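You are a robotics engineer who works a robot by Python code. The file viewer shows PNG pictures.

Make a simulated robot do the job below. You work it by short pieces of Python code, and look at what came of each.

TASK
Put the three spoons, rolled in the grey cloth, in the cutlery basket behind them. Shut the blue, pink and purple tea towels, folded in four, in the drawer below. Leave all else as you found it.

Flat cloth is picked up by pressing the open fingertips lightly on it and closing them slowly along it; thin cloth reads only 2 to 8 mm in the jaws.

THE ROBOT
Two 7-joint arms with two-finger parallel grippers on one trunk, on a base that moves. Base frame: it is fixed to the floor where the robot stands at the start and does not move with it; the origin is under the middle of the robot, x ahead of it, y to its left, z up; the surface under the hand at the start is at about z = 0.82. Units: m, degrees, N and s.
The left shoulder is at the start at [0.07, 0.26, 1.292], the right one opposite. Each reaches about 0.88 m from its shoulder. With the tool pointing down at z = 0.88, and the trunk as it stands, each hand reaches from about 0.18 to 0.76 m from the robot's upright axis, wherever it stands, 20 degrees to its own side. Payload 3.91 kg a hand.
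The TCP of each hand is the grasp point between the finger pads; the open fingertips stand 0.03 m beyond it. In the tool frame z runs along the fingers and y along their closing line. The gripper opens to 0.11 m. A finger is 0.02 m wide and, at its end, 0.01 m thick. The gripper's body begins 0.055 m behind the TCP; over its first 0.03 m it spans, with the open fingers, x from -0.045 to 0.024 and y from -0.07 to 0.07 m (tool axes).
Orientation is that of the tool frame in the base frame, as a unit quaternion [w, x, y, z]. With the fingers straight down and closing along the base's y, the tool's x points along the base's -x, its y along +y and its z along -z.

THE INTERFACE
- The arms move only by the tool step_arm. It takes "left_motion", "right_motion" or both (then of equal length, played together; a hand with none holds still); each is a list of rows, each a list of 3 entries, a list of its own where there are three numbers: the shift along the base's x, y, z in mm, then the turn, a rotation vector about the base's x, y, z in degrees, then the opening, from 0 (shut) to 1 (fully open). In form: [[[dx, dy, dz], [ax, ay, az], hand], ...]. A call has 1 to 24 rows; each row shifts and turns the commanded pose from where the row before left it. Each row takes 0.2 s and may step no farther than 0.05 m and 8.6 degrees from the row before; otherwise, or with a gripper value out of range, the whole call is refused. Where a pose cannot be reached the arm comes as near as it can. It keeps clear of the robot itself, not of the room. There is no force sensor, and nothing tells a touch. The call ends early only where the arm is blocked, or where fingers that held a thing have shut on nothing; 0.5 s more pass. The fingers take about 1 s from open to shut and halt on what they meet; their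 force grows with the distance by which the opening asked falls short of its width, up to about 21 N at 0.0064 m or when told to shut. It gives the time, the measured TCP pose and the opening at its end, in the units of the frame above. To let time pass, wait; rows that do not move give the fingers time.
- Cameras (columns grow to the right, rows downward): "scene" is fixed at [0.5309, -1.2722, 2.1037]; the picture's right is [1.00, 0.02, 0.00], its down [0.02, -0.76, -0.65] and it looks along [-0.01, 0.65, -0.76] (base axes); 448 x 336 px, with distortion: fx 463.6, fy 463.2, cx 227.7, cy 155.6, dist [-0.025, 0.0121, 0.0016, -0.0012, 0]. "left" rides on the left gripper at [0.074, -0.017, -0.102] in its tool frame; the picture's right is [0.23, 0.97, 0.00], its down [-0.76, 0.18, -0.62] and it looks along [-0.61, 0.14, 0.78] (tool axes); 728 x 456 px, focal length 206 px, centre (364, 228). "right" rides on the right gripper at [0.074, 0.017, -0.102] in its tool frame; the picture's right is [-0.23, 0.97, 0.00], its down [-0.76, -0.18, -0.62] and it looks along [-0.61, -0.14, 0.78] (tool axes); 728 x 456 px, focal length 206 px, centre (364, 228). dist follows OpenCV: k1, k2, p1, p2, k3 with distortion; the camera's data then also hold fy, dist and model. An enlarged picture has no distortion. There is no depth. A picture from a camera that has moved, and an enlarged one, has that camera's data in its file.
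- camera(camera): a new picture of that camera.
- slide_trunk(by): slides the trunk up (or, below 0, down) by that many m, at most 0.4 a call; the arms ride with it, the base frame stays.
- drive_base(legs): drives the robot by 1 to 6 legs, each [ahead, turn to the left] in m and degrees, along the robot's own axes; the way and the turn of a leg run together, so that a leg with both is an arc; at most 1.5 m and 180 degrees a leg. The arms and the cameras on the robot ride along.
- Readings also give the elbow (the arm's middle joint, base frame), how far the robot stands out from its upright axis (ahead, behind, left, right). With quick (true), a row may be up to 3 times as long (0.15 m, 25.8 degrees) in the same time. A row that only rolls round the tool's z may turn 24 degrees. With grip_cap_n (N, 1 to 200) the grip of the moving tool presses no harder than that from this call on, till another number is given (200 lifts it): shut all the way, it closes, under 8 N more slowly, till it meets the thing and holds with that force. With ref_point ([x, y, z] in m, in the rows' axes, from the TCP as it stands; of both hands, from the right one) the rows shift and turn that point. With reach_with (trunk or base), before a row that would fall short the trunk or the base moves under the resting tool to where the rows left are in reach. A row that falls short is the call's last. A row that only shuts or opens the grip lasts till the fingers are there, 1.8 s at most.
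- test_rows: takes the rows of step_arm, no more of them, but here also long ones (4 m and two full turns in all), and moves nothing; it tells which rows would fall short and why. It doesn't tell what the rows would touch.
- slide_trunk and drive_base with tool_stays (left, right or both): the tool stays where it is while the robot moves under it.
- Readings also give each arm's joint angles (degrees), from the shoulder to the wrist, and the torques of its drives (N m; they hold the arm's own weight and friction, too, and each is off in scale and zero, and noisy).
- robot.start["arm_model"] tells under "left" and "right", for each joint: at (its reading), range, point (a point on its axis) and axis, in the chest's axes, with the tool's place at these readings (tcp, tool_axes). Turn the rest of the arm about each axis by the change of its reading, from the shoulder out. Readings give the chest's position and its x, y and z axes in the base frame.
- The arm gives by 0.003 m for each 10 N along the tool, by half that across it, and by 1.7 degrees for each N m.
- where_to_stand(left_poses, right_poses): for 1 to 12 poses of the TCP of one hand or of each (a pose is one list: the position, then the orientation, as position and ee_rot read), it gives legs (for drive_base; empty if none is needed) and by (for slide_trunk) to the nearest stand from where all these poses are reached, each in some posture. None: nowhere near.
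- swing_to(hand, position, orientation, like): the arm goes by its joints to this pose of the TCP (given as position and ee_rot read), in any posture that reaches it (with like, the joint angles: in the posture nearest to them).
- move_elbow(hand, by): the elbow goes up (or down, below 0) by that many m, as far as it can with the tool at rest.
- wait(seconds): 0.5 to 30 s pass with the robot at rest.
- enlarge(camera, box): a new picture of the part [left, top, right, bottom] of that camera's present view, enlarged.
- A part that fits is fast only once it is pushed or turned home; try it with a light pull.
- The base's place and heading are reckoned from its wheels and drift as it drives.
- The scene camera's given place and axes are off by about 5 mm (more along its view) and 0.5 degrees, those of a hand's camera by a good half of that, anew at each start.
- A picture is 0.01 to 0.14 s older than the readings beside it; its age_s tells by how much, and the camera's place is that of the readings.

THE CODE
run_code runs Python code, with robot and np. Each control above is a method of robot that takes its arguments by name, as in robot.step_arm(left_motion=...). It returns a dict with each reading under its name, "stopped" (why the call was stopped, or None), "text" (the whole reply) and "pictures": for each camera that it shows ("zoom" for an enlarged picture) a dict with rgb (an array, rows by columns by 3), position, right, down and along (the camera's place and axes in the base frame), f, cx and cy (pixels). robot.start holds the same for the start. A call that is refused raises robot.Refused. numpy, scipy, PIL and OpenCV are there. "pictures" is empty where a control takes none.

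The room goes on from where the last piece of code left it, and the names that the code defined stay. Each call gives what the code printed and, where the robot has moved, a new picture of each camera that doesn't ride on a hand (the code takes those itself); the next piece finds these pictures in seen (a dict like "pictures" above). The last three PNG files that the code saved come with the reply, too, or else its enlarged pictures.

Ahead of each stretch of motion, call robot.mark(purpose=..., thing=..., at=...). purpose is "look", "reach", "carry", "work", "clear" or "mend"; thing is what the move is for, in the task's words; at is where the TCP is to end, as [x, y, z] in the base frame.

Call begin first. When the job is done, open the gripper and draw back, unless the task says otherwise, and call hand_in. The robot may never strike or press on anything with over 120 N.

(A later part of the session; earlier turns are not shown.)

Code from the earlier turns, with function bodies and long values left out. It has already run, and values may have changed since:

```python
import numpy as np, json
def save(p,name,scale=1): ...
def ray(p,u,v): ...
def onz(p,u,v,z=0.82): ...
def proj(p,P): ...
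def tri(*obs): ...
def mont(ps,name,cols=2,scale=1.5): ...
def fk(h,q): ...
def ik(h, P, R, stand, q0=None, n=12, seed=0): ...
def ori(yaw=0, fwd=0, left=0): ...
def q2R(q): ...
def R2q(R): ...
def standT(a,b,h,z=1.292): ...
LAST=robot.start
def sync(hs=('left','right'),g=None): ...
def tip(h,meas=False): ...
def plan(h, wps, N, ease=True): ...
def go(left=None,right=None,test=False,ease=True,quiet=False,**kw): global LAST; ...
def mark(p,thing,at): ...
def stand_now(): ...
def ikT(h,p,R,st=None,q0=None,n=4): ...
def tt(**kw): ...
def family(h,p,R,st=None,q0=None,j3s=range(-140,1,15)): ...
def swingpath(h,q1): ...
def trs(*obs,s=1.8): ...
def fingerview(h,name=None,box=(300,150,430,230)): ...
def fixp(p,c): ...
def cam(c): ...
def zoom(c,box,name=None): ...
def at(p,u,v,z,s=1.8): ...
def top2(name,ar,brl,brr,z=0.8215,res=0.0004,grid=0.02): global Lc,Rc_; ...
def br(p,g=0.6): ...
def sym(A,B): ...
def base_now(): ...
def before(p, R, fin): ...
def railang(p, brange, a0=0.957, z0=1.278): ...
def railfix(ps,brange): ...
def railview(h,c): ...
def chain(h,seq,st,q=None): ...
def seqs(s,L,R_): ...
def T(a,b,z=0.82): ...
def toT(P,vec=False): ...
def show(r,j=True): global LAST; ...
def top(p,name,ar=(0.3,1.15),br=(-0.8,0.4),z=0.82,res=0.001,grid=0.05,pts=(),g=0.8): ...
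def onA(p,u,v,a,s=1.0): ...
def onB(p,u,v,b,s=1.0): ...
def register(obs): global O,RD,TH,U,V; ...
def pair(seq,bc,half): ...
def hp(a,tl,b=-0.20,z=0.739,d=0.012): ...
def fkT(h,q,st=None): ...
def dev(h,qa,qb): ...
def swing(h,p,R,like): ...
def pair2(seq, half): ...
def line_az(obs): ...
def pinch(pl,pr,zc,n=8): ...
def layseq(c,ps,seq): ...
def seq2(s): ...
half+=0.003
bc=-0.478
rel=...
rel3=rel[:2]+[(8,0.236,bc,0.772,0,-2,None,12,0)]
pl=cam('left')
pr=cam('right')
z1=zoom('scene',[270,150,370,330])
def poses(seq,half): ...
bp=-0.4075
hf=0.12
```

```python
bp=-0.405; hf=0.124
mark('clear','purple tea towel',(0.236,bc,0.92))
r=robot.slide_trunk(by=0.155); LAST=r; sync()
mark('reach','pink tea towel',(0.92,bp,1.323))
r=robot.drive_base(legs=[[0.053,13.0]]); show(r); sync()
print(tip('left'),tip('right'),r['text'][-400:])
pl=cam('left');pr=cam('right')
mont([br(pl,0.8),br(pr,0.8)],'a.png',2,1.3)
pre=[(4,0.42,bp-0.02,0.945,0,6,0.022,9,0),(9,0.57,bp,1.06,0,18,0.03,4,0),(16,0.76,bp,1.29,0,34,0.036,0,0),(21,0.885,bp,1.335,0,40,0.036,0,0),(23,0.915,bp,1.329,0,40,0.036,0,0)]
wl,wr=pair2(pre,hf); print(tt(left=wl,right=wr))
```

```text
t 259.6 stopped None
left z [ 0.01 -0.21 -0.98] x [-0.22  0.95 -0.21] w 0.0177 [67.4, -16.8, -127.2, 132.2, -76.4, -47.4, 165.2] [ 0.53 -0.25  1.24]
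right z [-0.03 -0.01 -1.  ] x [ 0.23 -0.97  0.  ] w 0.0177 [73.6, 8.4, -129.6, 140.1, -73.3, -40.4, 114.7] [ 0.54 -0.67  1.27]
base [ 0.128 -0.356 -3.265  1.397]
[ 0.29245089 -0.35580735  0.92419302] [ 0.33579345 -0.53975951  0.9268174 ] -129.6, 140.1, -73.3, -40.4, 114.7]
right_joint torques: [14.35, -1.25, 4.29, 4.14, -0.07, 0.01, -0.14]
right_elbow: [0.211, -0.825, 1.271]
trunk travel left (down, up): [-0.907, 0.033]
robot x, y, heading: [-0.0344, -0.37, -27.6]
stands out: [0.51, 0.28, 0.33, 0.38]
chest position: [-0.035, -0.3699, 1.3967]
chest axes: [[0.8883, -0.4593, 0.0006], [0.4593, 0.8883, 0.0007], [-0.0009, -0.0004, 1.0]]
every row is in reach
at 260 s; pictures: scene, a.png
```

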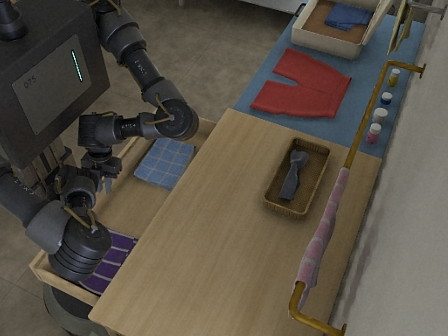

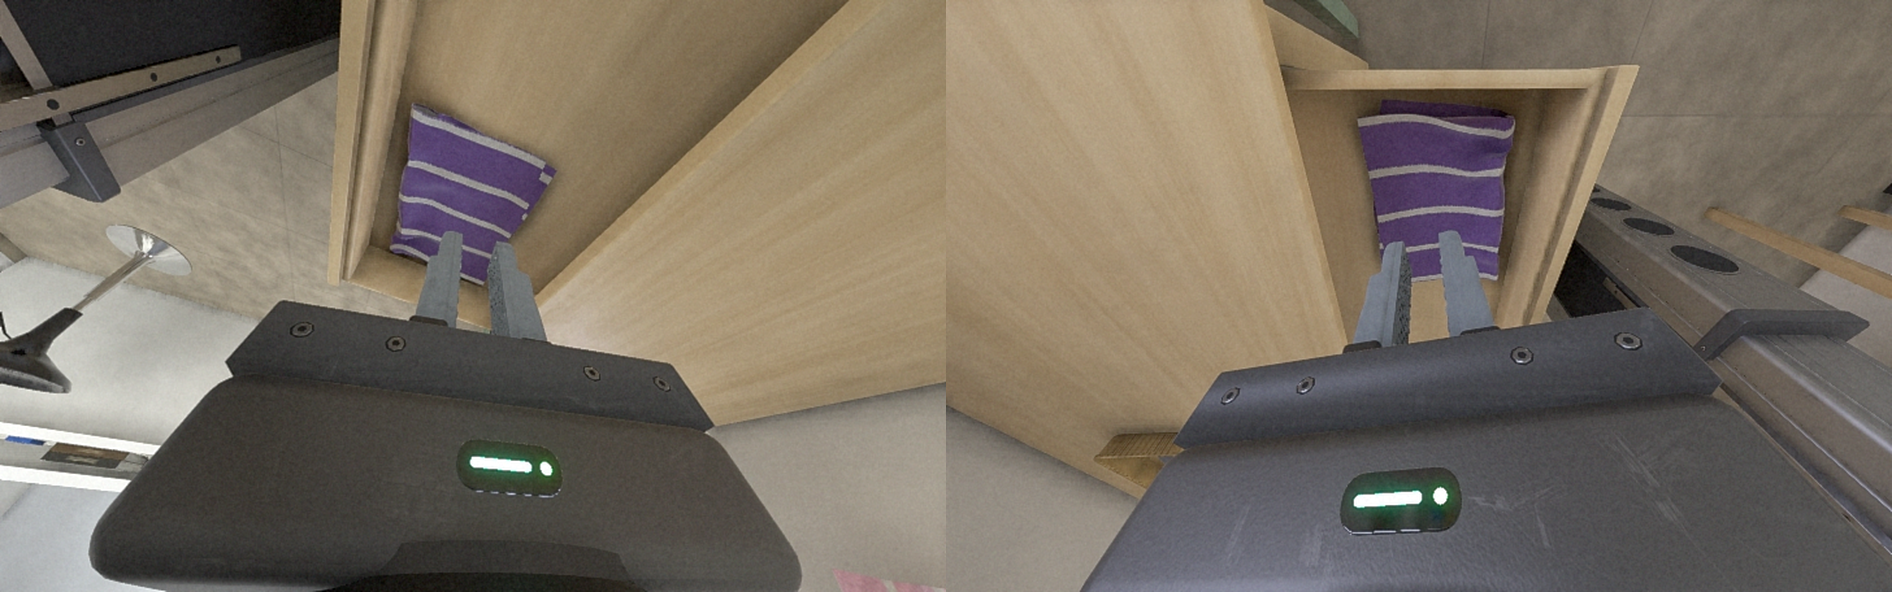

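```python
mark('reach','pink tea towel',(0.96,bp,1.277))
pre=[(4,0.42,bp-0.02,0.945,0,6,0.022,9,0),(9,0.57,bp,1.06,0,18,0.03,4,0),(17,0.76,bp,1.28,0,34,0.036,0,0),(22,0.885,bp,1.333,0,40,0.036,0,0),(24,0.918,bp,1.327,0,40,0.036,0,0)]
r=go(*pair2(pre,hf))
pl=cam('left');pr=cam('right')
mont([br(pl,0.8),br(pr,0.8)],'a.png',2,1.3)
mont([railview('left',(0.96,bp+hf+0.03,1.277)),railview('right',(0.96,bp-hf-0.03,1.277))],'b.png',2,1.8)
for h,p,brg in(('left',pl,(-0.24,-0.20)),('right',pr,(-0.585,-0.565))):
    o,a1,a2=railang(p,brg); m=(a1+a2)/2; print(h,np.round(o,4),'a at z=1.277:',o[0]+(1.277-o[2])/np.tan(m),'dia',(a2-a1)*(1.277-o[2])/np.sin(m))
```

```text
EXTRA ["left joints allow a turn about the tool's z of: [250.0, -140.0]", "right joints allow a turn about the tool's z of: [340.0, -240.0]"]
t 264.8 stopped None
left z [ 0.64  0.   -0.77] x [0. 1. 0.] w 0.0357 [117.7, 3.5, -119.0, 59.4, -59.9, 2.8, 62.2] [ 0.55 -0.12  1.56]
right z [ 0.64 -0.   -0.77] x [ 0. -1.  0.] w 0.0357 [115.7, 7.0, -115.8, 57.0, -58.0, 3.6, 51.4] [ 0.53 -0.66  1.55]
base [ 0.129 -0.356 -3.265  1.396]
left tip [ 0.9187 -0.2806  1.3266] err mm [ 0.7  0.4 -0.4] ang 0.1 w 0.0357 tq [24.59, 0.07, 4.51, -5.11, 0.66, -0.75, -0.32]
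right tip [ 0.919  -0.5288  1.3267] err mm [ 1.   0.2 -0.3] ang 0.4 w 0.0357 tq [25.36, 0.94, 6.16, -3.86, 0.87, -0.52, -0.11]
left [ 0.8196 -0.2076  1.4171] a at z=1.277: 0.9707634407388505 dia 0.013967269546108167
right [ 0.8238 -0.6021  1.4195] a at z=1.277: 0.9705895404872156 dia 0.014211984768609949
at 265 s; pictures: scene, a.png
```

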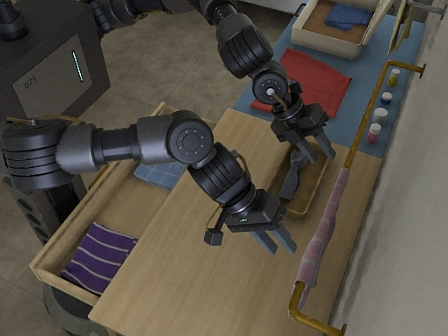

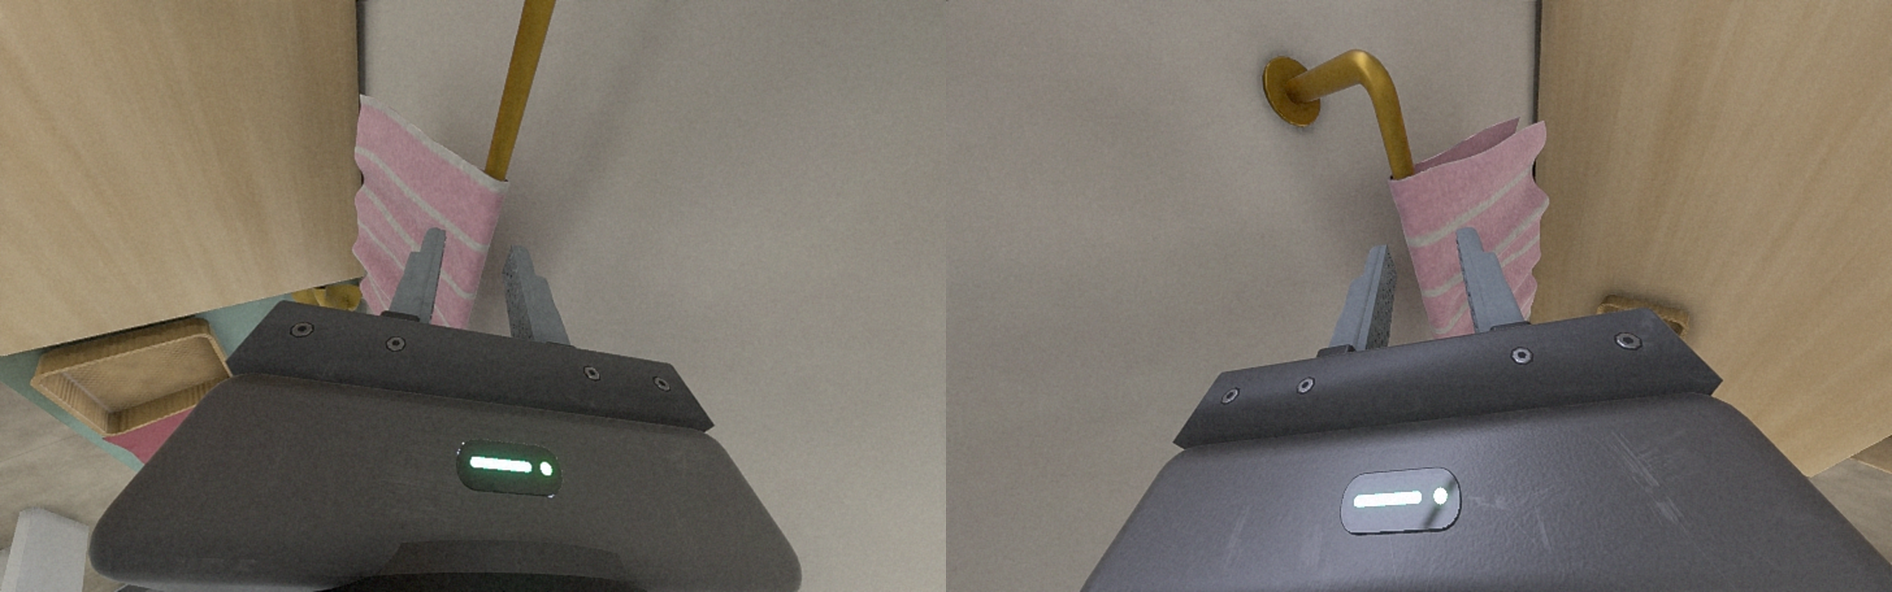

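```python
eL=at(pl,497,181,1.283,1.3); eR=at(pr,1402-946,179,1.283,1.3); print(eL,eR)
print('bottom corners',onA(pl,361,95,0.962,1.3),onA(pr,1544-946,121,0.962,1.3),onA(pr,1519-946,119,0.98,1.3))
rc=np.array([0.9707,1.277]); tl=41; ax=np.array([np.sin(np.radians(tl)),-np.cos(np.radians(tl))])
bp=(eL[1]+eR[1])/2; hf=(eL[1]-eR[1])/2-0.027; print(bp,hf)
def rs(t,back,g): p=rc-ax*back; return (t,p[0],bp,p[1],0,tl,g,0,0)
app=[rs(3,0.035,None),rs(8,0.001,None)]
wl,wr=pair2(app,hf); print(tt(left=wl,right=wr))
```

```text
[ 0.9686 -0.2563  1.283 ] [ 0.9673 -0.5542  1.283 ]
bottom corners [ 0.962  -0.2441  1.0662] [ 0.962  -0.5343  1.0355] [ 0.98   -0.5448  1.0648]
-0.40525 0.12195000000000003
every row is in reach
at 265 s; pictures: scene
```

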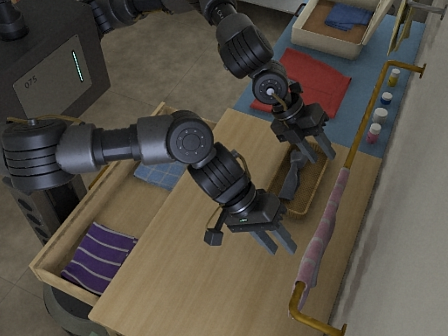

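```python
mark('reach','pink tea towel',(rc[0],bp,rc[1]))
r=go(*pair2(app,hf),quiet=True)
pl=cam('left');pr=cam('right'); zl=zoom('left',[290,120,440,260]); zr=zoom('right',[290,120,440,260])
for h,p,brg in(('left',pl,(-0.24,-0.20)),('right',pr,(-0.585,-0.565))):
    o,a1,a2=railang(p,brg,a0=0.9707); m=(a1+a2)/2; print(h,np.round(o,4),'a at z=1.277:',o[0]+(1.277-o[2])/np.tan(m),'dia',(a2-a1)*(1.277-o[2])/np.sin(m))
mont([br(zl,0.8),br(zr,0.8)],'a.png',2,1.5)
```

```text
EXTRA ["left joints allow a turn about the tool's z of: [240.0, -310.0]", "right joints allow a turn about the tool's z of: [360.0, -240.0]"]
left tip [ 0.9711 -0.2821  1.2774] err mm [ 1.   1.2 -0.4] ang 0.2 w 0.0357 tq [26.61, -0.17, 2.12, -6.37, 0.74, -0.63, -0.27]
right tip [ 0.9713 -0.5268  1.2781] err mm [1.2 0.4 0.3] ang 0.2 w 0.0357 tq [26.98, 0.43, 3.83, -4.73, 0.94, -0.33, -0.19]
left [ 0.8703 -0.2089  1.366 ] a at z=1.277: 0.9708867662975144 dia 0.014335536316346506
right [ 0.8741 -0.6     1.3689] a at z=1.277: 0.9712111114731693 dia 0.014867709079567207
at 268 s; pictures: scene
```

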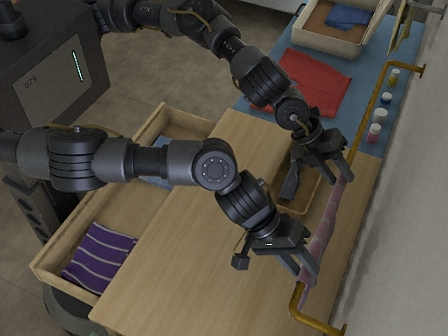

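```python
mont([br(zl,0.8),br(zr,0.8)],'c.png',2,1.2)
```

```text
at 268 s; pictures: c.png
```

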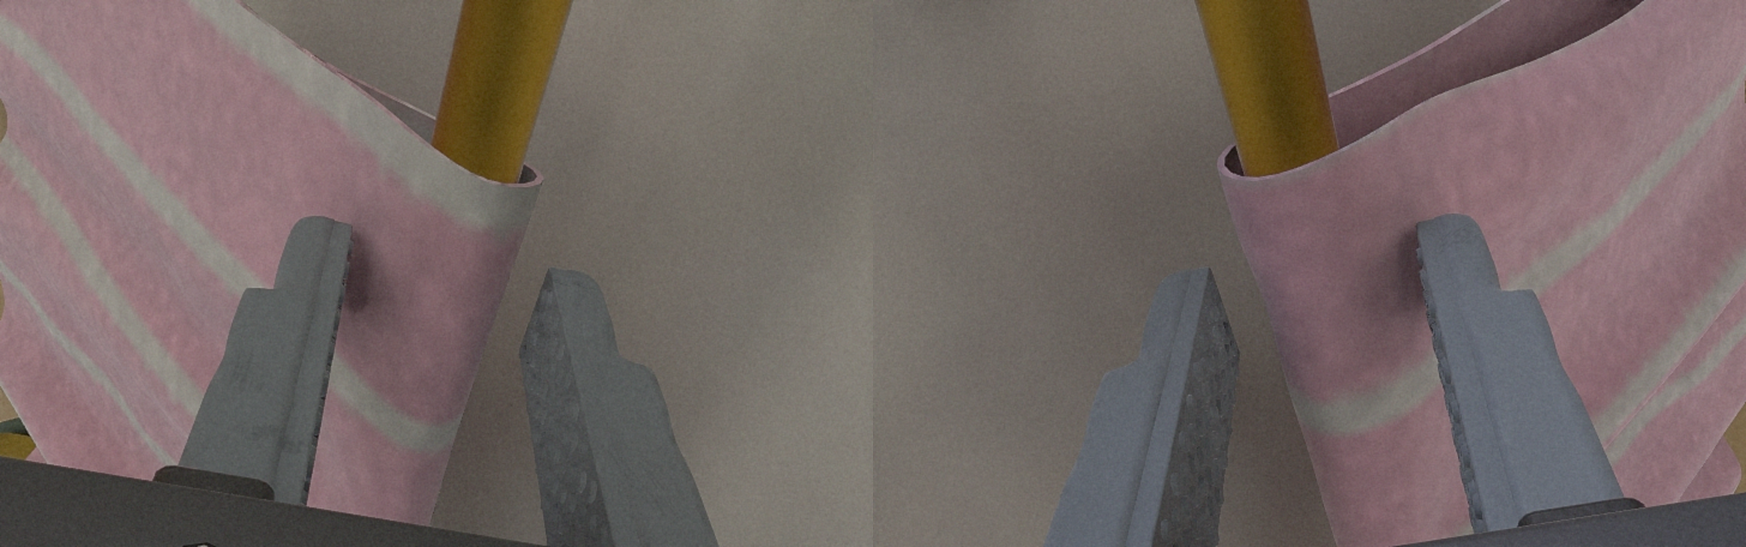

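```python
tl=47; ax=np.array([np.sin(np.radians(tl)),-np.cos(np.radians(tl))]); rc=np.array([0.9703,1.277])
mark('reach','pink tea towel',(rc[0],bp,rc[1]))
r=go(*pair2([rs(3,0.001,0.028),rs(4,0.0009,0.0),rs(8,0.001,0.0)],hf),quiet=True,ease=False,grip_cap_n=10)
if min(r['left_grip_width'],r['right_grip_width'])>0.014:
    mark('work','pink tea towel',(rc[0]-0.006,bp,rc[1]+0.006))
    r=go(*pair2([rs(8,0.0095,0.0)],hf),quiet=True,ease=False,grip_cap_n=10)
zl=zoom('left',[290,120,440,260]); zr=zoom('right',[290,120,440,260])
mont([br(zl,0.8),br(zr,0.8)],'d.png',2,1.2)
```

```text
EXTRA ["left joints allow a turn about the tool's z of: [250.0, -310.0]", "right joints allow a turn about the tool's z of: [320.0, -240.0]"]
left tip [ 0.9707 -0.2822  1.2782] err mm [1.2 1.1 0.5] ang 0.3 w 0.0186 tq [23.91, -0.52, 3.94, -4.71, 0.45, -0.33, -0.22]
right tip [ 0.9708 -0.527   1.2786] err mm [1.3 0.2 0.9] ang 0.4 w 0.0189 tq [23.91, -0.1, 5.12, -2.68, 0.09, 0.31, -0.12]
EXTRA ["left joints allow a turn about the tool's z of: [250.0, -310.0]", "right joints allow a turn about the tool's z of: [320.0, -240.0]"]
left tip [ 0.9588 -0.2826  1.2831] err mm [-4.6  0.7 -0.3] ang 0.6 w 0.003 tq [25.94, 0.88, 3.19, -7.74, 1.89, -1.84, -0.35]
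right tip [ 0.9611 -0.5267  1.2856] err mm [-2.2  0.5  2.1] ang 0.2 w 0.0024 tq [25.28, 0.57, 5.79, -3.9, 0.87, -0.36, -0.14]
at 275 s; pictures: scene, d.png
```

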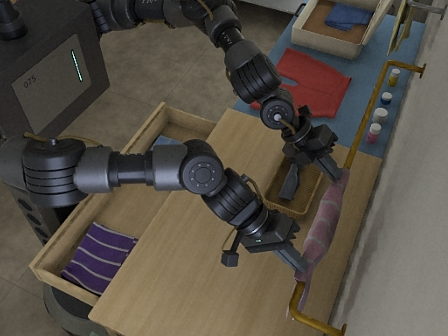

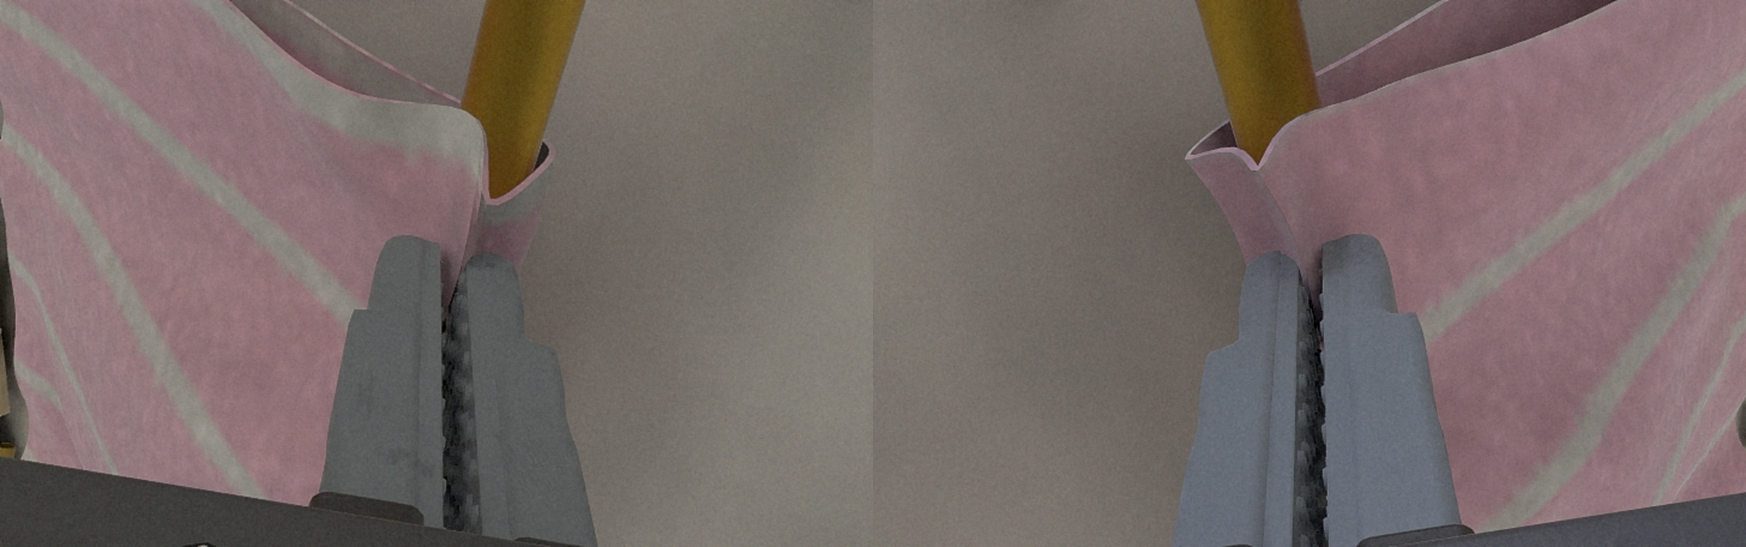

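```python
st=(0.128,-0.356,-3.3,1.24)
for c,ps in (((0.615,-0.30),-17),((0.615,-0.33),-20)):
    print(c,ps)
    L,R_=poses(layseq(c,ps,[(1,-0.125,1.05,-12,None),(2,-0.105,1.02,-12,None),(3,0.048,0.88,-15,None),(4,0.099,0.829,-15,None),(5,0.134,0.839,-6,None),(6,0.14,0.872,0,None)]),hf)
    seqs(st,L,R_)
    for s2 in ((0.075,-0.362,14,1.24),(0.08,-0.362,10,1.24)):
        L,R_=poses([(1,c[0],c[1],0.82,ps+90,0,None,14,0),(2,c[0],c[1],0.985,ps+80,0,None,14,0),(3,0.5,-0.27,0.985,35,0,None,5,5),(4,0.41,-0.25,0.875,0,0,None,0,10),(5,0.26,-0.25,0.713,0,2,None,0,12),(6,0.24,-0.25,0.77,0,-2,None,0,12)],0.094)
        seqs(s2,L,R_)
```

```text
(0.615, -0.3) -17
(0.128, -0.356, -3.3, 1.24)
   left 1 [123, 32, -116, 126, -71, 30, 77] 0.0 13
   left 2 [122, 28, -123, 122, -65, 27, 75] 0.0 19
   left 3 [98, 9, -130, 70, -67, 32, 46] 0.0 17
   left 4 [89, -4, -144, 40, -63, 47, 35] 0.0 3
   left 5 [89, 0, -132, 42, -64, 33, 34] 0.0 15
   left 6 [93, 7, -120, 55, -66, 19, 38] 0.0 18
   right 1 [118, 4, -102, 121, -58, 28, 135] 0.0 23
   right 2 [115, 4, -106, 118, -58, 25, 130] 0.0 26
   right 3 [96, 2, -119, 79, -62, 26, 92] 0.0 22
   right 4 [89, -3, -123, 57, -64, 31, 77] 0.0 20
   right 5 [90, -1, -120, 59, -65, 21, 77] 0.0 19
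   right 6 [95, 1, -119, 69, -64, 14, 84] 0.0 20
(0.075, -0.362, 14, 1.24)
   left 1 [83, 0, -109, 100, -67, -23, 157] 0.0 15
   left 2 [105, 5, -102, 111, -69, -3, 155] 0.0 15
   left 3 [114, 12, -112, 126, -59, 6, 134] 0.0 18
   left 4 [99, 12, -120, 127, -62, -9, 96] 0.0 17
   left 5 [67, 9, -132, 128, -68, -47, 105] 0.0 15
   left 6 [77, 1, -135, 140, -66, -41, 120] 0.0 4
   right 1 [87, 4, -117, 57, -65, 12, -2] 0.0 19
   right 2 [110, 8, -124, 75, -64, 26, 19] 0.0 20
   right 3 [112, 17, -115, 112, -61, 14, 73] 0.0 23
   right 4 [96, 8, -117, 134, -59, -21, 134] 0.0 10
   right 5 [60, -8, -129, 124, -73, -55, 147] 0.0 11
   right 6 [70, -18, -131, 134, -72, -48, 164] 0.0 5
(0.08, -0.362, 10, 1.24)
   left 1 [84, 4, -111, 105, -67, -24, 162] 0.0 10
   left 2 [110, 8, -109, 117, -62, -3, 161] 0.0 11
   left 3 [114, 16, -113, 132, -59, 4, 138] 0.0 12
   left 4 [99, 15, -121, 131, -62, -11, 101] 0.0 13
   left 5 [66, 10, -134, 131, -68, -51, 112] 0.0 13
   left 6 [76, 0, -139, 142, -66, -46, 128] 0.0 2
   right 1 [86, -3, -118, 50, -66, 15, -6] 0.0 18
   right 2 [107, 3, -119, 69, -70, 26, 13] 0.0 14
   right 3 [110, 12, -111, 108, -63, 15, 71] 0.0 21
   right 4 [95, 5, -115, 131, -60, -19, 131] 0.0 13
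   right 5 [59, -9, -128, 122, -72, -53, 142] 0.0 12
   right 6 [70, -18, -129, 133, -72, -47, 159] 0.0 5
(0.615, -0.33) -20
(0.128, -0.356, -3.3, 1.24)
   left 1 [123, 27, -116, 123, -69, 31, 76] 0.0 15
   left 2 [121, 23, -122, 119, -64, 28, 73] 0.0 20
   left 3 [98, 3, -131, 65, -67, 34, 44] 0.0 16
   left 4 [85, -11, -147, 29, -67, 52, 30] 0.35 0
   left 5 [89, -8, -140, 35, -60, 42, 36] 0.0 7
   left 6 [92, 1, -121, 48, -67, 22, 34] 0.0 17
   right 1 [115, 8, -97, 124, -64, 26, 138] 0.0 20
   right 2 [115, 7, -106, 122, -58, 23, 133] 0.0 22
   right 3 [97, 8, -118, 85, -62, 24, 95] 0.0 22
   right 4 [89, 4, -121, 65, -63, 27, 80] 0.0 21
   right 5 [91, 5, -119, 66, -64, 18, 81] 0.0 20
   right 6 [95, 7, -119, 75, -64, 12, 87] 0.0 20
(0.075, -0.362, 14, 1.24)
   left 1 [82, -3, -108, 97, -67, -22, 154] 0.0 17
   left 2 [106, 1, -104, 108, -66, -1, 153] 0.0 18
   left 3 [113, 12, -112, 126, -59, 6, 134] 0.0 18
   left 4 [99, 12, -120, 127, -62, -9, 96] 0.0 17
   left 5 [67, 9, -132, 128, -68, -47, 105] 0.0 15
   left 6 [77, 1, -135, 140, -66, -41, 120] 0.0 4
   right 1 [88, 10, -117, 64, -64, 9, 1] 0.0 20
   right 2 [109, 14, -120, 80, -68, 22, 20] 0.0 16
   right 3 [112, 16, -115, 112, -60, 14, 74] 0.0 24
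   right 4 [96, 8, -117, 134, -59, -21, 134] 0.0 10
   right 5 [60, -8, -129, 124, -73, -55, 147] 0.0 11
   right 6 [70, -18, -131, 134, -72, -48, 164] 0.0 5
(0.08, -0.362, 10, 1.24)
   left 1 [84, 1, -110, 102, -67, -24, 159] 0.0 13
   left 2 [109, 5, -108, 114, -62, -2, 159] 0.0 13
   left 3 [114, 16, -113, 132, -59, 4, 138] 0.0 12
   left 4 [99, 15, -121, 131, -62, -11, 101] 0.0 13
   left 5 [66, 10, -134, 131, -68, -51, 112] 0.0 13
   left 6 [76, 0, -139, 142, -66, -46, 128] 0.0 2
   right 1 [87, 3, -117, 58, -65, 11, -2] 0.0 19
   right 2 [107, 8, -117, 75, -70, 23, 17] 0.0 14
   right 3 [111, 12, -113, 108, -61, 15, 71] 0.0 23
   right 4 [95, 5, -115, 131, -60, -19, 131] 0.0 13
   right 5 [59, -9, -128, 122, -72, -53, 142] 0.0 12
   right 6 [70, -18, -129, 133, -72, -47, 159] 0.0 5
at 275 s; pictures: none, as the robot has not moved
```

```python
cP=(0.612,-0.30); psP=-17
mark('carry','pink tea towel',(0.60,-0.30,1.22))
r=go(*pair2([rs(2,0.0105,0.0),rs(5,0.016,0.0)],hf),quiet=True,ease=False,grip_cap_n=200)
up=[(3,0.953,bp,1.315,0,48,0.0),(7,0.945,bp,1.41,0,52,0.0),(11,0.925,bp,1.505,0,56,0.0),(15,0.83,bp+0.01,1.51,0,48,0.0),(23,0.68,-0.345,1.36,-8,22,0.0),(30,0.57,-0.295,1.225,-15,0,0.0)]
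wl,wr=pair2(up,hf)
if min(r['left_grip_width'],r['right_grip_width'])>0.0018:
    t=go(wl,wr,test=True)['text']
    if 'every row' in t: r=go(wl,wr)
pl=cam('left');pr=cam('right')
mont([br(pl,0.8),br(pr,0.8)],'a.png',2,1.3)
```

```text
EXTRA ["left joints allow a turn about the tool's z of: [250.0, -310.0]", "right joints allow a turn about the tool's z of: [320.0, -240.0]"]
left tip [ 0.9584 -0.282   1.2878] err mm [-0.2  1.3 -0.1] ang 0.3 w 0.0024 tq [25.62, -1.31, 4.26, -5.71, 0.93, -1.02, -0.27]
right tip [ 0.9592 -0.5273  1.2873] err mm [ 0.6 -0.1 -0.6] ang 0.2 w 0.0024 tq [26.4, -0.06, 6.0, -4.01, 0.9, -0.45, -0.16]
left rows 30 max step 30.3 mm 3.4 deg
right rows 30 max step 32.2 mm 3.4 deg
every row is in reach
EXTRA ["left joints allow a turn about the tool's z of: [260.0, -90.0]", "right joints allow a turn about the tool's z of: [70.0, -280.0]"]
EXTRA ["left joints allow a turn about the tool's z of: [250.0, -90.0]", "right joints allow a turn about the tool's z of: [50.0, -300.0]"]
t 283.9 stopped None
left z [ 0. -0. -1.] x [ 0.26  0.97 -0.  ] w 0.0024 [125.6, 28.1, -117.1, 118.8, -67.0, 22.8, 75.9] [0.51 0.04 1.59]
right z [-0. -0. -1.] x [-0.25 -0.97  0.  ] w 0.0024 [123.6, 5.2, -107.1, 115.6, -62.9, 24.5, 123.0] [ 0.51 -0.64  1.6 ]
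base [ 0.13  -0.355 -3.265  1.397]
left tip [ 0.6028 -0.1765  1.2244] err mm [ 1.2  0.7 -0.6] ang 0.1 w 0.0024 tq [18.89, -3.57, 6.42, -4.84, -0.13, 0.01, -0.19]
right tip [ 0.5402 -0.4122  1.224 ] err mm [ 1.8  0.6 -1. ] ang 0.4 w 0.0024 tq [17.48, 2.65, 6.58, -3.29, -0.15, 0.22, -0.17]
at 285 s; pictures: scene, a.png
```

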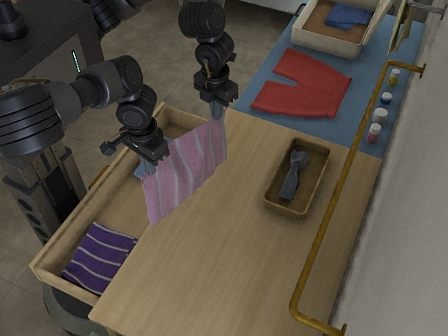

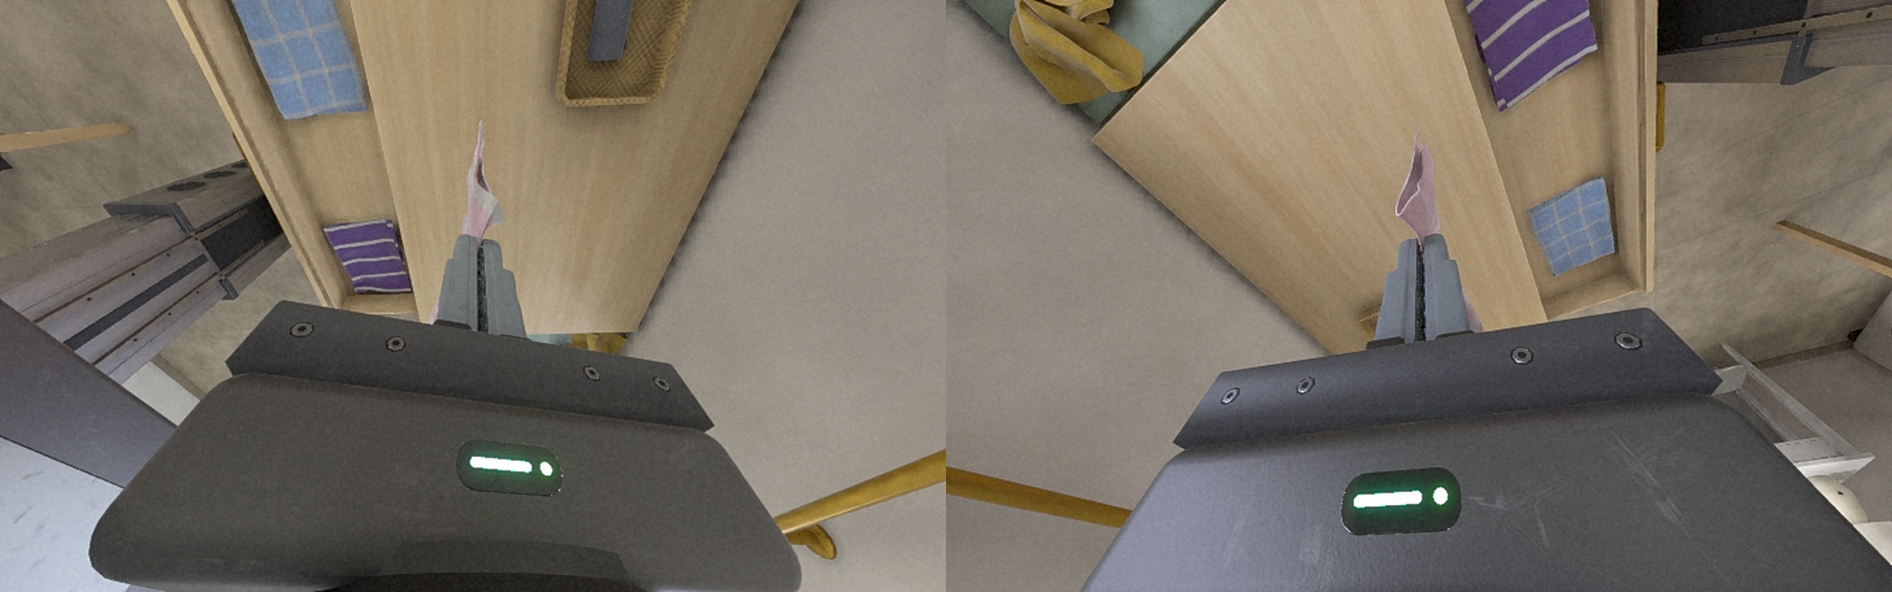

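```python
zs=zoom('scene',[135,140,235,235]); zl=zoom('left',[330,80,420,180]); zr=zoom('right',[320,85,410,185])
mont([br(zs,0.8),br(zl,0.8),br(zr,0.8)],'e.png',3,1.3)
print('edge L',at(pl,352,0,0.82,1.3),at(pl,414,300,0.82,1.3),'edge R',at(pr,1446-946,0,0.82,1.3),at(pr,1545-946,318,0.82,1.3))
print('basket',at(pl,560,98,0.86,1.3),at(pl,655,100,0.86,1.3))
print('blue',at(pl,286,119,0.705,1.3),at(pl,365,111,0.705,1.3),'purple',at(pl,325,226,0.705,1.3),at(pl,394,220,0.705,1.3))
print('blue',at(pr,1529-946,210,0.705,1.3),at(pr,1604-946,178,0.705,1.3),'purple',at(pr,1502-946,110,0.705,1.3),at(pr,1597-946,46,0.705,1.3))
```

```text
edge L [ 0.4415 -0.0074  0.82  ] [ 0.4354 -0.5362  0.82  ] edge R [ 0.4314 -0.5417  0.82  ] [0.4365 0.1257 0.82  ]
basket [ 0.7326 -0.1228  0.86  ] [ 0.8757 -0.1299  0.86  ]
blue [ 0.2208 -0.146   0.705 ] [ 0.3853 -0.138   0.705 ] purple [ 0.2129 -0.3763  0.705 ] [ 0.3939 -0.3663  0.705 ]
blue [ 0.3796 -0.1361  0.705 ] [ 0.2084 -0.1299  0.705 ] purple [ 0.3779 -0.3658  0.705 ] [ 0.1996 -0.3777  0.705 ]
at 286 s; pictures: none, as the robot has not moved
```

```python
print(zs['rgb'].shape,zl['rgb'].shape)
mont([br(zs,0.8)],'f.png',1,2.2); mont([br(zl,0.8),br(zr,0.8)],'g.png',2,1.2)
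```

```text
(333, 448, 3) (456, 728, 3)
at 286 s; pictures: f.png, g.png
```

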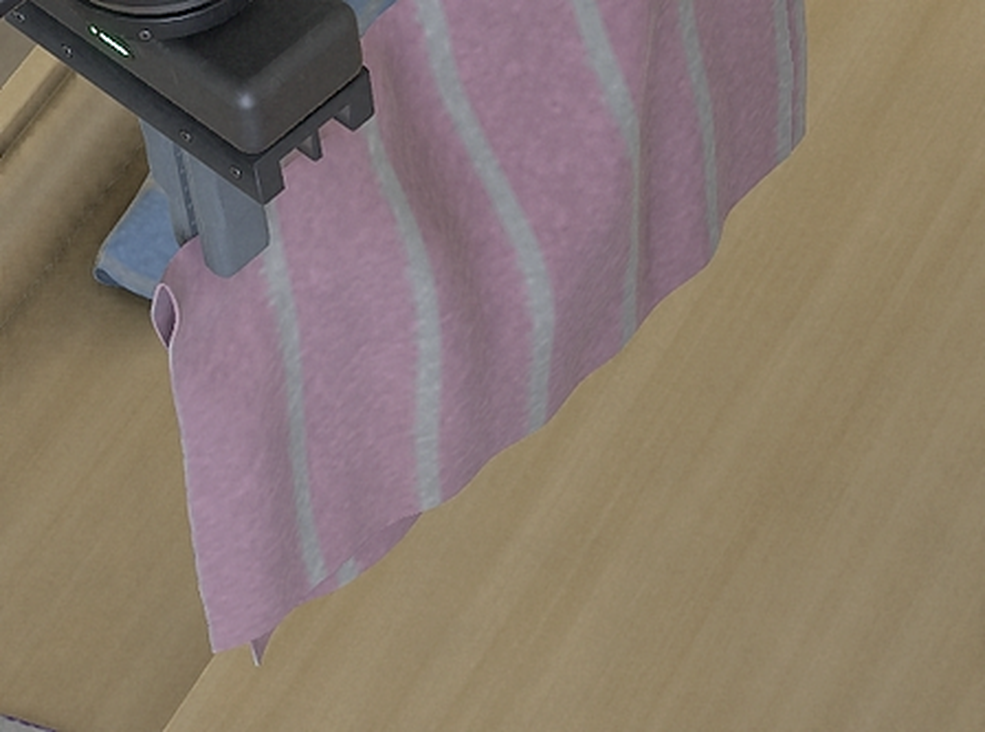

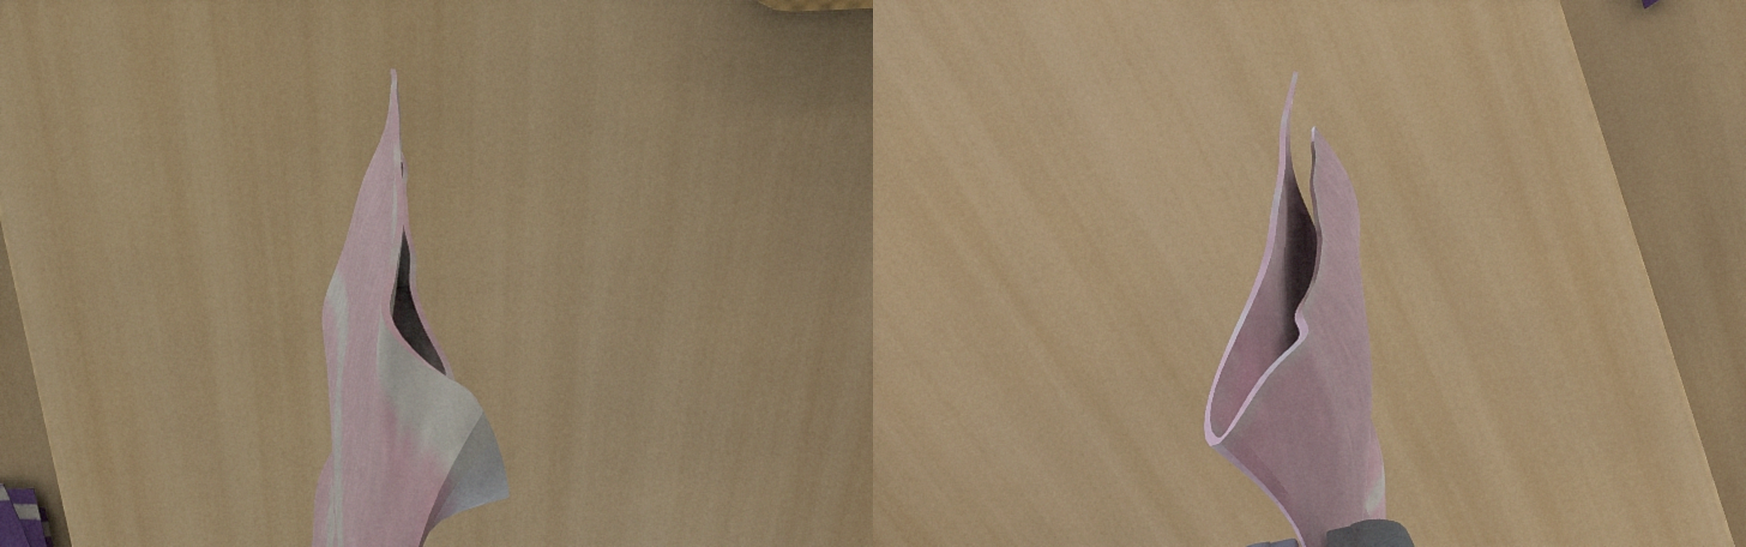

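```python
zs2=zoom('scene',[175,140,245,200]); mont([br(zs2,0.8)],'f.png',1,2.2)
def tr2(*obs):
    X,e=tri(*[(p,(u+.5)/s-.5,(v+.5)/s-.5) for p,u,v,s in obs]); return np.round(toT(X),4),e
print('R far',tr2((zs,213,652,2.2),(zr,1296-873,72,1.2)),'R near',tr2((zs,257,663,2.2),(zr,1313-873,128,1.2)))
```

```text
R far (array([ 0.5299, -0.4425,  1.0363]), [0.0089, 0.0089]) R near (array([ 0.5334, -0.4257,  1.0063]), [0.0091, 0.0091])
at 286 s; pictures: f.png
```

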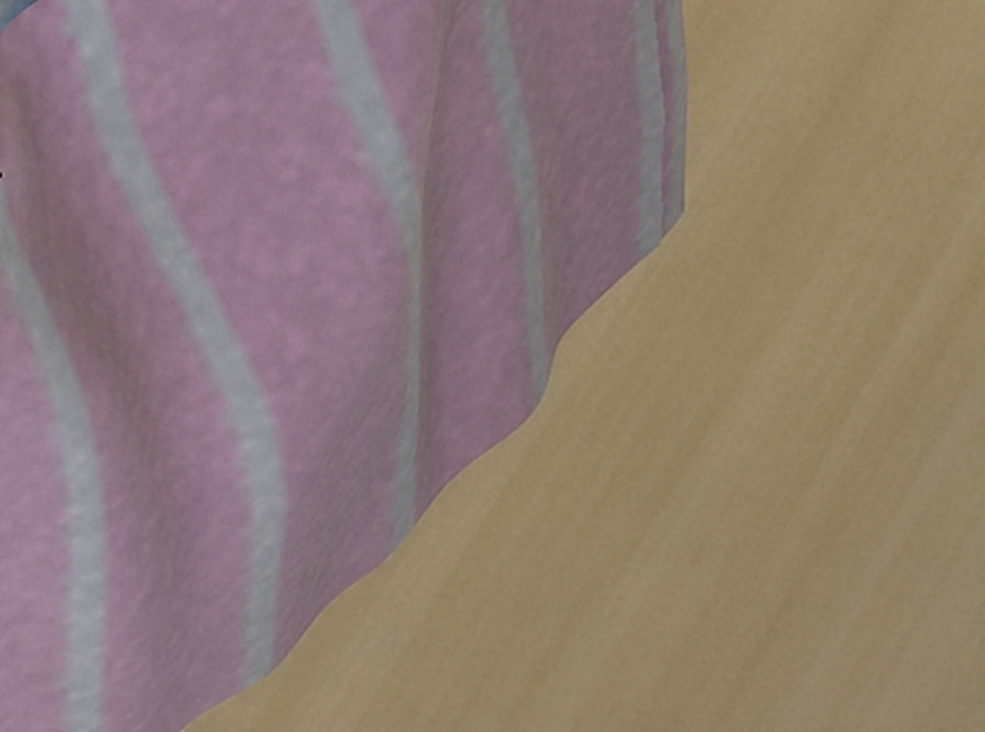

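```python
print('L far',tr2((zs2,661,244,2.2),(zl,402,150,1.2)),'L near',tr2((zs2,684,212,2.2),(zl,393,70,1.2)))
zl2=zoom('left',[355,85,390,125]); mont([br(zl2,0.8)],'g.png',1,1.5)
```

```text
L far (array([ 0.6131, -0.1456,  1.036 ]), [0.0049, 0.0049]) L near (array([ 0.6114, -0.1293,  1.0299]), [0.005, 0.005])
at 286 s; pictures: g.png
```

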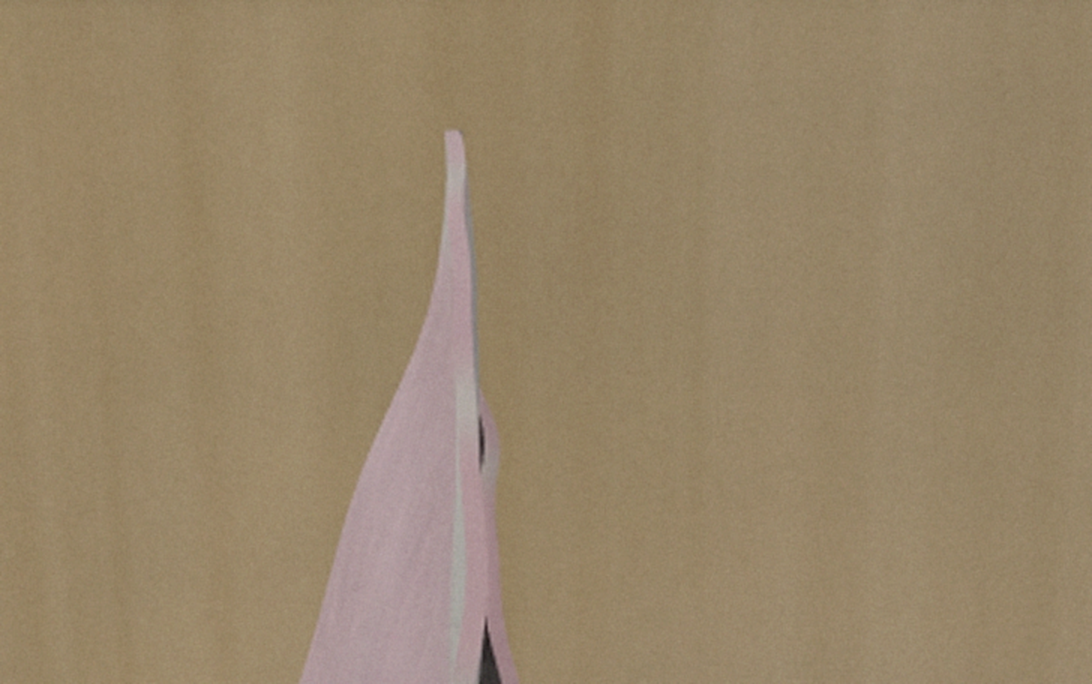

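```python
st=(0.13,-0.355,-3.3,1.242)
cP=(0.655,-0.44); psP=-34
L,R_=poses(layseq(cP,psP,[(1,0.135,1.066,18,None),(2,0.105,1.025,20,None),(3,-0.048,0.88,25,None),(4,-0.099,0.829,25,None),(5,-0.134,0.839,18,None),(6,-0.14,0.872,12,None)]),hf)
seqs(st,L,R_)
L,R_=poses([(1,cP[0],cP[1],0.90,psP+45,0,None,0,0),(1,cP[0],cP[1],0.82,psP+90,0,None,0,14),(2,cP[0],cP[1],0.985,psP+85,0,None,0,14),(3,0.56,-0.42,0.985,0,0,None,0,10)],0.097)
seqs(st,L,R_)
```

```text
(0.13, -0.355, -3.3, 1.242)
   left 1 [109, -11, -121, 44, -61, 29, 33] 0.0 12
   left 2 [105, -1, -111, 63, -61, 12, 38] 0.0 22
   left 3 [88, 20, -107, 106, -58, -26, 50] 0.0 26
   left 4 [79, 25, -105, 112, -58, -36, 47] 0.0 26
   left 5 [86, 24, -112, 116, -60, -29, 57] 0.0 24
   left 6 [94, 21, -115, 116, -61, -17, 62] 0.0 23
   right 1 [124, 20, -126, 103, -67, 9, 109] 0.0 17
   right 2 [121, 18, -125, 111, -67, 1, 118] 0.0 17
   right 3 [104, -7, -131, 127, -71, -22, 162] 0.0 10
   right 4 [93, -14, -132, 125, -78, -26, 172] 0.0 0
   right 5 [96, -14, -129, 128, -72, -23, 171] 0.0 1
   right 6 [101, -8, -124, 132, -67, -17, 166] 0.0 6
(0.13, -0.355, -3.3, 1.242)
   left 1 [100, 2, -117, 92, -63, 9, 104] 0.0 21
   left 1 [83, -2, -108, 91, -73, -7, 152] 0.0 11
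   left 2 [111, -1, -110, 103, -65, 15, 158] 0.0 14
   left 3 [114, 6, -114, 116, -61, 13, 111] 0.0 23
   right 1 [100, 15, -120, 90, -63, 10, 61] 0.0 21
   right 1 [86, -4, -132, 39, -60, 42, -8] 0.0 15
   right 2 [106, 4, -125, 60, -67, 44, 3] 0.0 17
   right 3 [110, 28, -112, 123, -60, 8, 91] 0.0 21
at 286 s; pictures: none, as the robot has not moved
```

```python
for cP,psP in (((0.65,-0.45),-28),((0.645,-0.46),-25)):
    L,R_=poses(layseq(cP,psP,[(1,0.135,1.066,20,None),(4,-0.099,0.829,22,None),(5,-0.134,0.839,16,None),(6,-0.14,0.872,10,None)]),hf)
    seqs(st,L,R_)
    L,R_=poses([(1,cP[0],cP[1],0.82,psP+90,0,None,0,14),(2,cP[0],cP[1],0.985,psP+85,0,None,0,14)],0.099)
    seqs(st,L,R_)
```

```text
(0.13, -0.355, -3.3, 1.242)
   left 1 [110, -6, -115, 54, -62, 19, 42] 0.0 17
   left 4 [84, 18, -112, 113, -60, -35, 65] 0.0 24
   left 5 [89, 17, -116, 118, -62, -28, 72] 0.0 22
   left 6 [96, 15, -118, 118, -62, -16, 75] 0.0 22
   right 1 [123, 21, -125, 103, -67, 6, 102] 0.0 17
   right 4 [95, -8, -135, 129, -72, -31, 162] 0.0 10
   right 5 [96, -8, -131, 132, -69, -28, 162] 0.0 10
   right 6 [101, -2, -126, 135, -65, -20, 156] 0.0 9
(0.13, -0.355, -3.3, 1.242)
   left 1 [83, -5, -108, 90, -73, -7, 160] 0.0 11
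   left 2 [111, -4, -110, 103, -65, 16, 167] 0.0 5
   right 1 [86, -6, -137, 36, -59, 47, -14] 0.0 10
   right 2 [106, 2, -129, 57, -65, 48, -3] 0.0 18
(0.13, -0.355, -3.3, 1.242)
   left 1 [110, -6, -115, 57, -63, 17, 47] 0.0 17
   left 4 [86, 14, -115, 115, -62, -36, 75] 0.0 22
   left 5 [90, 12, -118, 119, -62, -29, 81] 0.0 22
   left 6 [97, 11, -118, 120, -62, -17, 83] 0.0 22
   right 1 [123, 23, -124, 102, -67, 5, 97] 0.0 17
   right 4 [95, -6, -136, 131, -71, -35, 159] 0.0 11
   right 5 [96, -5, -133, 135, -68, -31, 159] 0.0 9
   right 6 [101, 1, -128, 138, -64, -23, 152] 0.0 6
(0.13, -0.355, -3.3, 1.242)
   left 1 [83, -7, -107, 89, -73, -7, 164] 0.0 8
   left 2 [110, -6, -108, 102, -66, 15, 171] 0.0 1
   right 1 [86, -6, -136, 36, -60, 46, -17] 0.0 11
   right 2 [107, 2, -131, 58, -64, 49, -6] 0.0 16
at 286 s; pictures: none, as the robot has not moved
```

```python
cP=(0.642,-0.45); psP=-29
mark('carry','pink tea towel',(0.555,-0.40,0.829))
wl,wr=pair2(layseq(cP,psP,[(13,0.132,1.222,20,None)]),hf); t=tt(left=wl,right=wr); print(t)
if 'every' in t:
    r=go(wl,wr,quiet=True)
    r=robot.slide_trunk(by=-0.155); show(r); sync(); print(tip('left'),tip('right'))
    layP=layseq(cP,psP,[(3,0.122,1.042,20,None),(5,0.103,1.02,20,None),(17,-0.048,0.88,22,None),(21,-0.09,0.84,22,None),(23,-0.099,0.829,22,None)])
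    wl,wr=pair2(layP,hf); t=tt(left=wl,right=wr); print(t)
    if 'every' in t: r=go(wl,wr,quiet=True)
pl=cam('left');pr=cam('right')
mont([br(pl,0.8),br(pr,0.8)],'a.png',2,1.3)
zs=zoom('scene',[140,215,280,325]); mont([br(zs,0.8)],'f.png',1,2.2)
```

```text
every row is in reach
EXTRA ["left joints allow a turn about the tool's z of: [240.0, -150.0]", "right joints allow a turn about the tool's z of: [70.0, -280.0]"]
left tip [ 0.8178 -0.4064  1.2213] err mm [ 1.2  1.  -0.7] ang 0.3 w 0.0024 tq [24.53, 1.19, 4.39, -6.15, 0.46, -0.33, -0.26]
right tip [ 0.699  -0.6203  1.2213] err mm [ 0.6  0.4 -0.7] ang 0.2 w 0.0024 tq [20.28, -1.6, 6.73, -3.43, -0.31, -0.25, -0.16]
t 291.8 stopped None
left z [ 0.3  -0.17 -0.94] x [ 0.48  0.88 -0.  ] w 0.0024 [113.9, -6.6, -123.7, 60.6, -52.8, 24.1, 49.9] [ 0.56 -0.19  1.38]
right z [ 0.3  -0.16 -0.94] x [-0.48 -0.87 -0.  ] w 0.0024 [124.7, 21.8, -125.3, 106.0, -66.6, 6.1, 105.0] [ 0.49 -0.75  1.43]
base [ 0.129 -0.355 -3.265  1.242]
[ 0.81631821 -0.40627781  1.06748114] [ 0.69845574 -0.61939767  1.06777578]
every row is in reach
EXTRA ["left joints allow a turn about the tool's z of: [240.0, -110.0]", "right joints allow a turn about the tool's z of: [0.0, -330.0]"]
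left tip [ 0.6154 -0.2952  0.8285] err mm [ 0.9  0.2 -0.5] ang 0.3 w 0.0024 tq [19.29, -1.58, 5.81, 0.1, 0.31, -0.42, -0.34]
right tip [ 0.497  -0.5085  0.829 ] err mm [ 0.7  0.2 -0. ] ang 0.2 w 0.0024 tq [15.38, 0.55, 3.78, 1.79, -0.66, 0.02, -0.1]
at 298 s; pictures: scene, a.png, f.png
```

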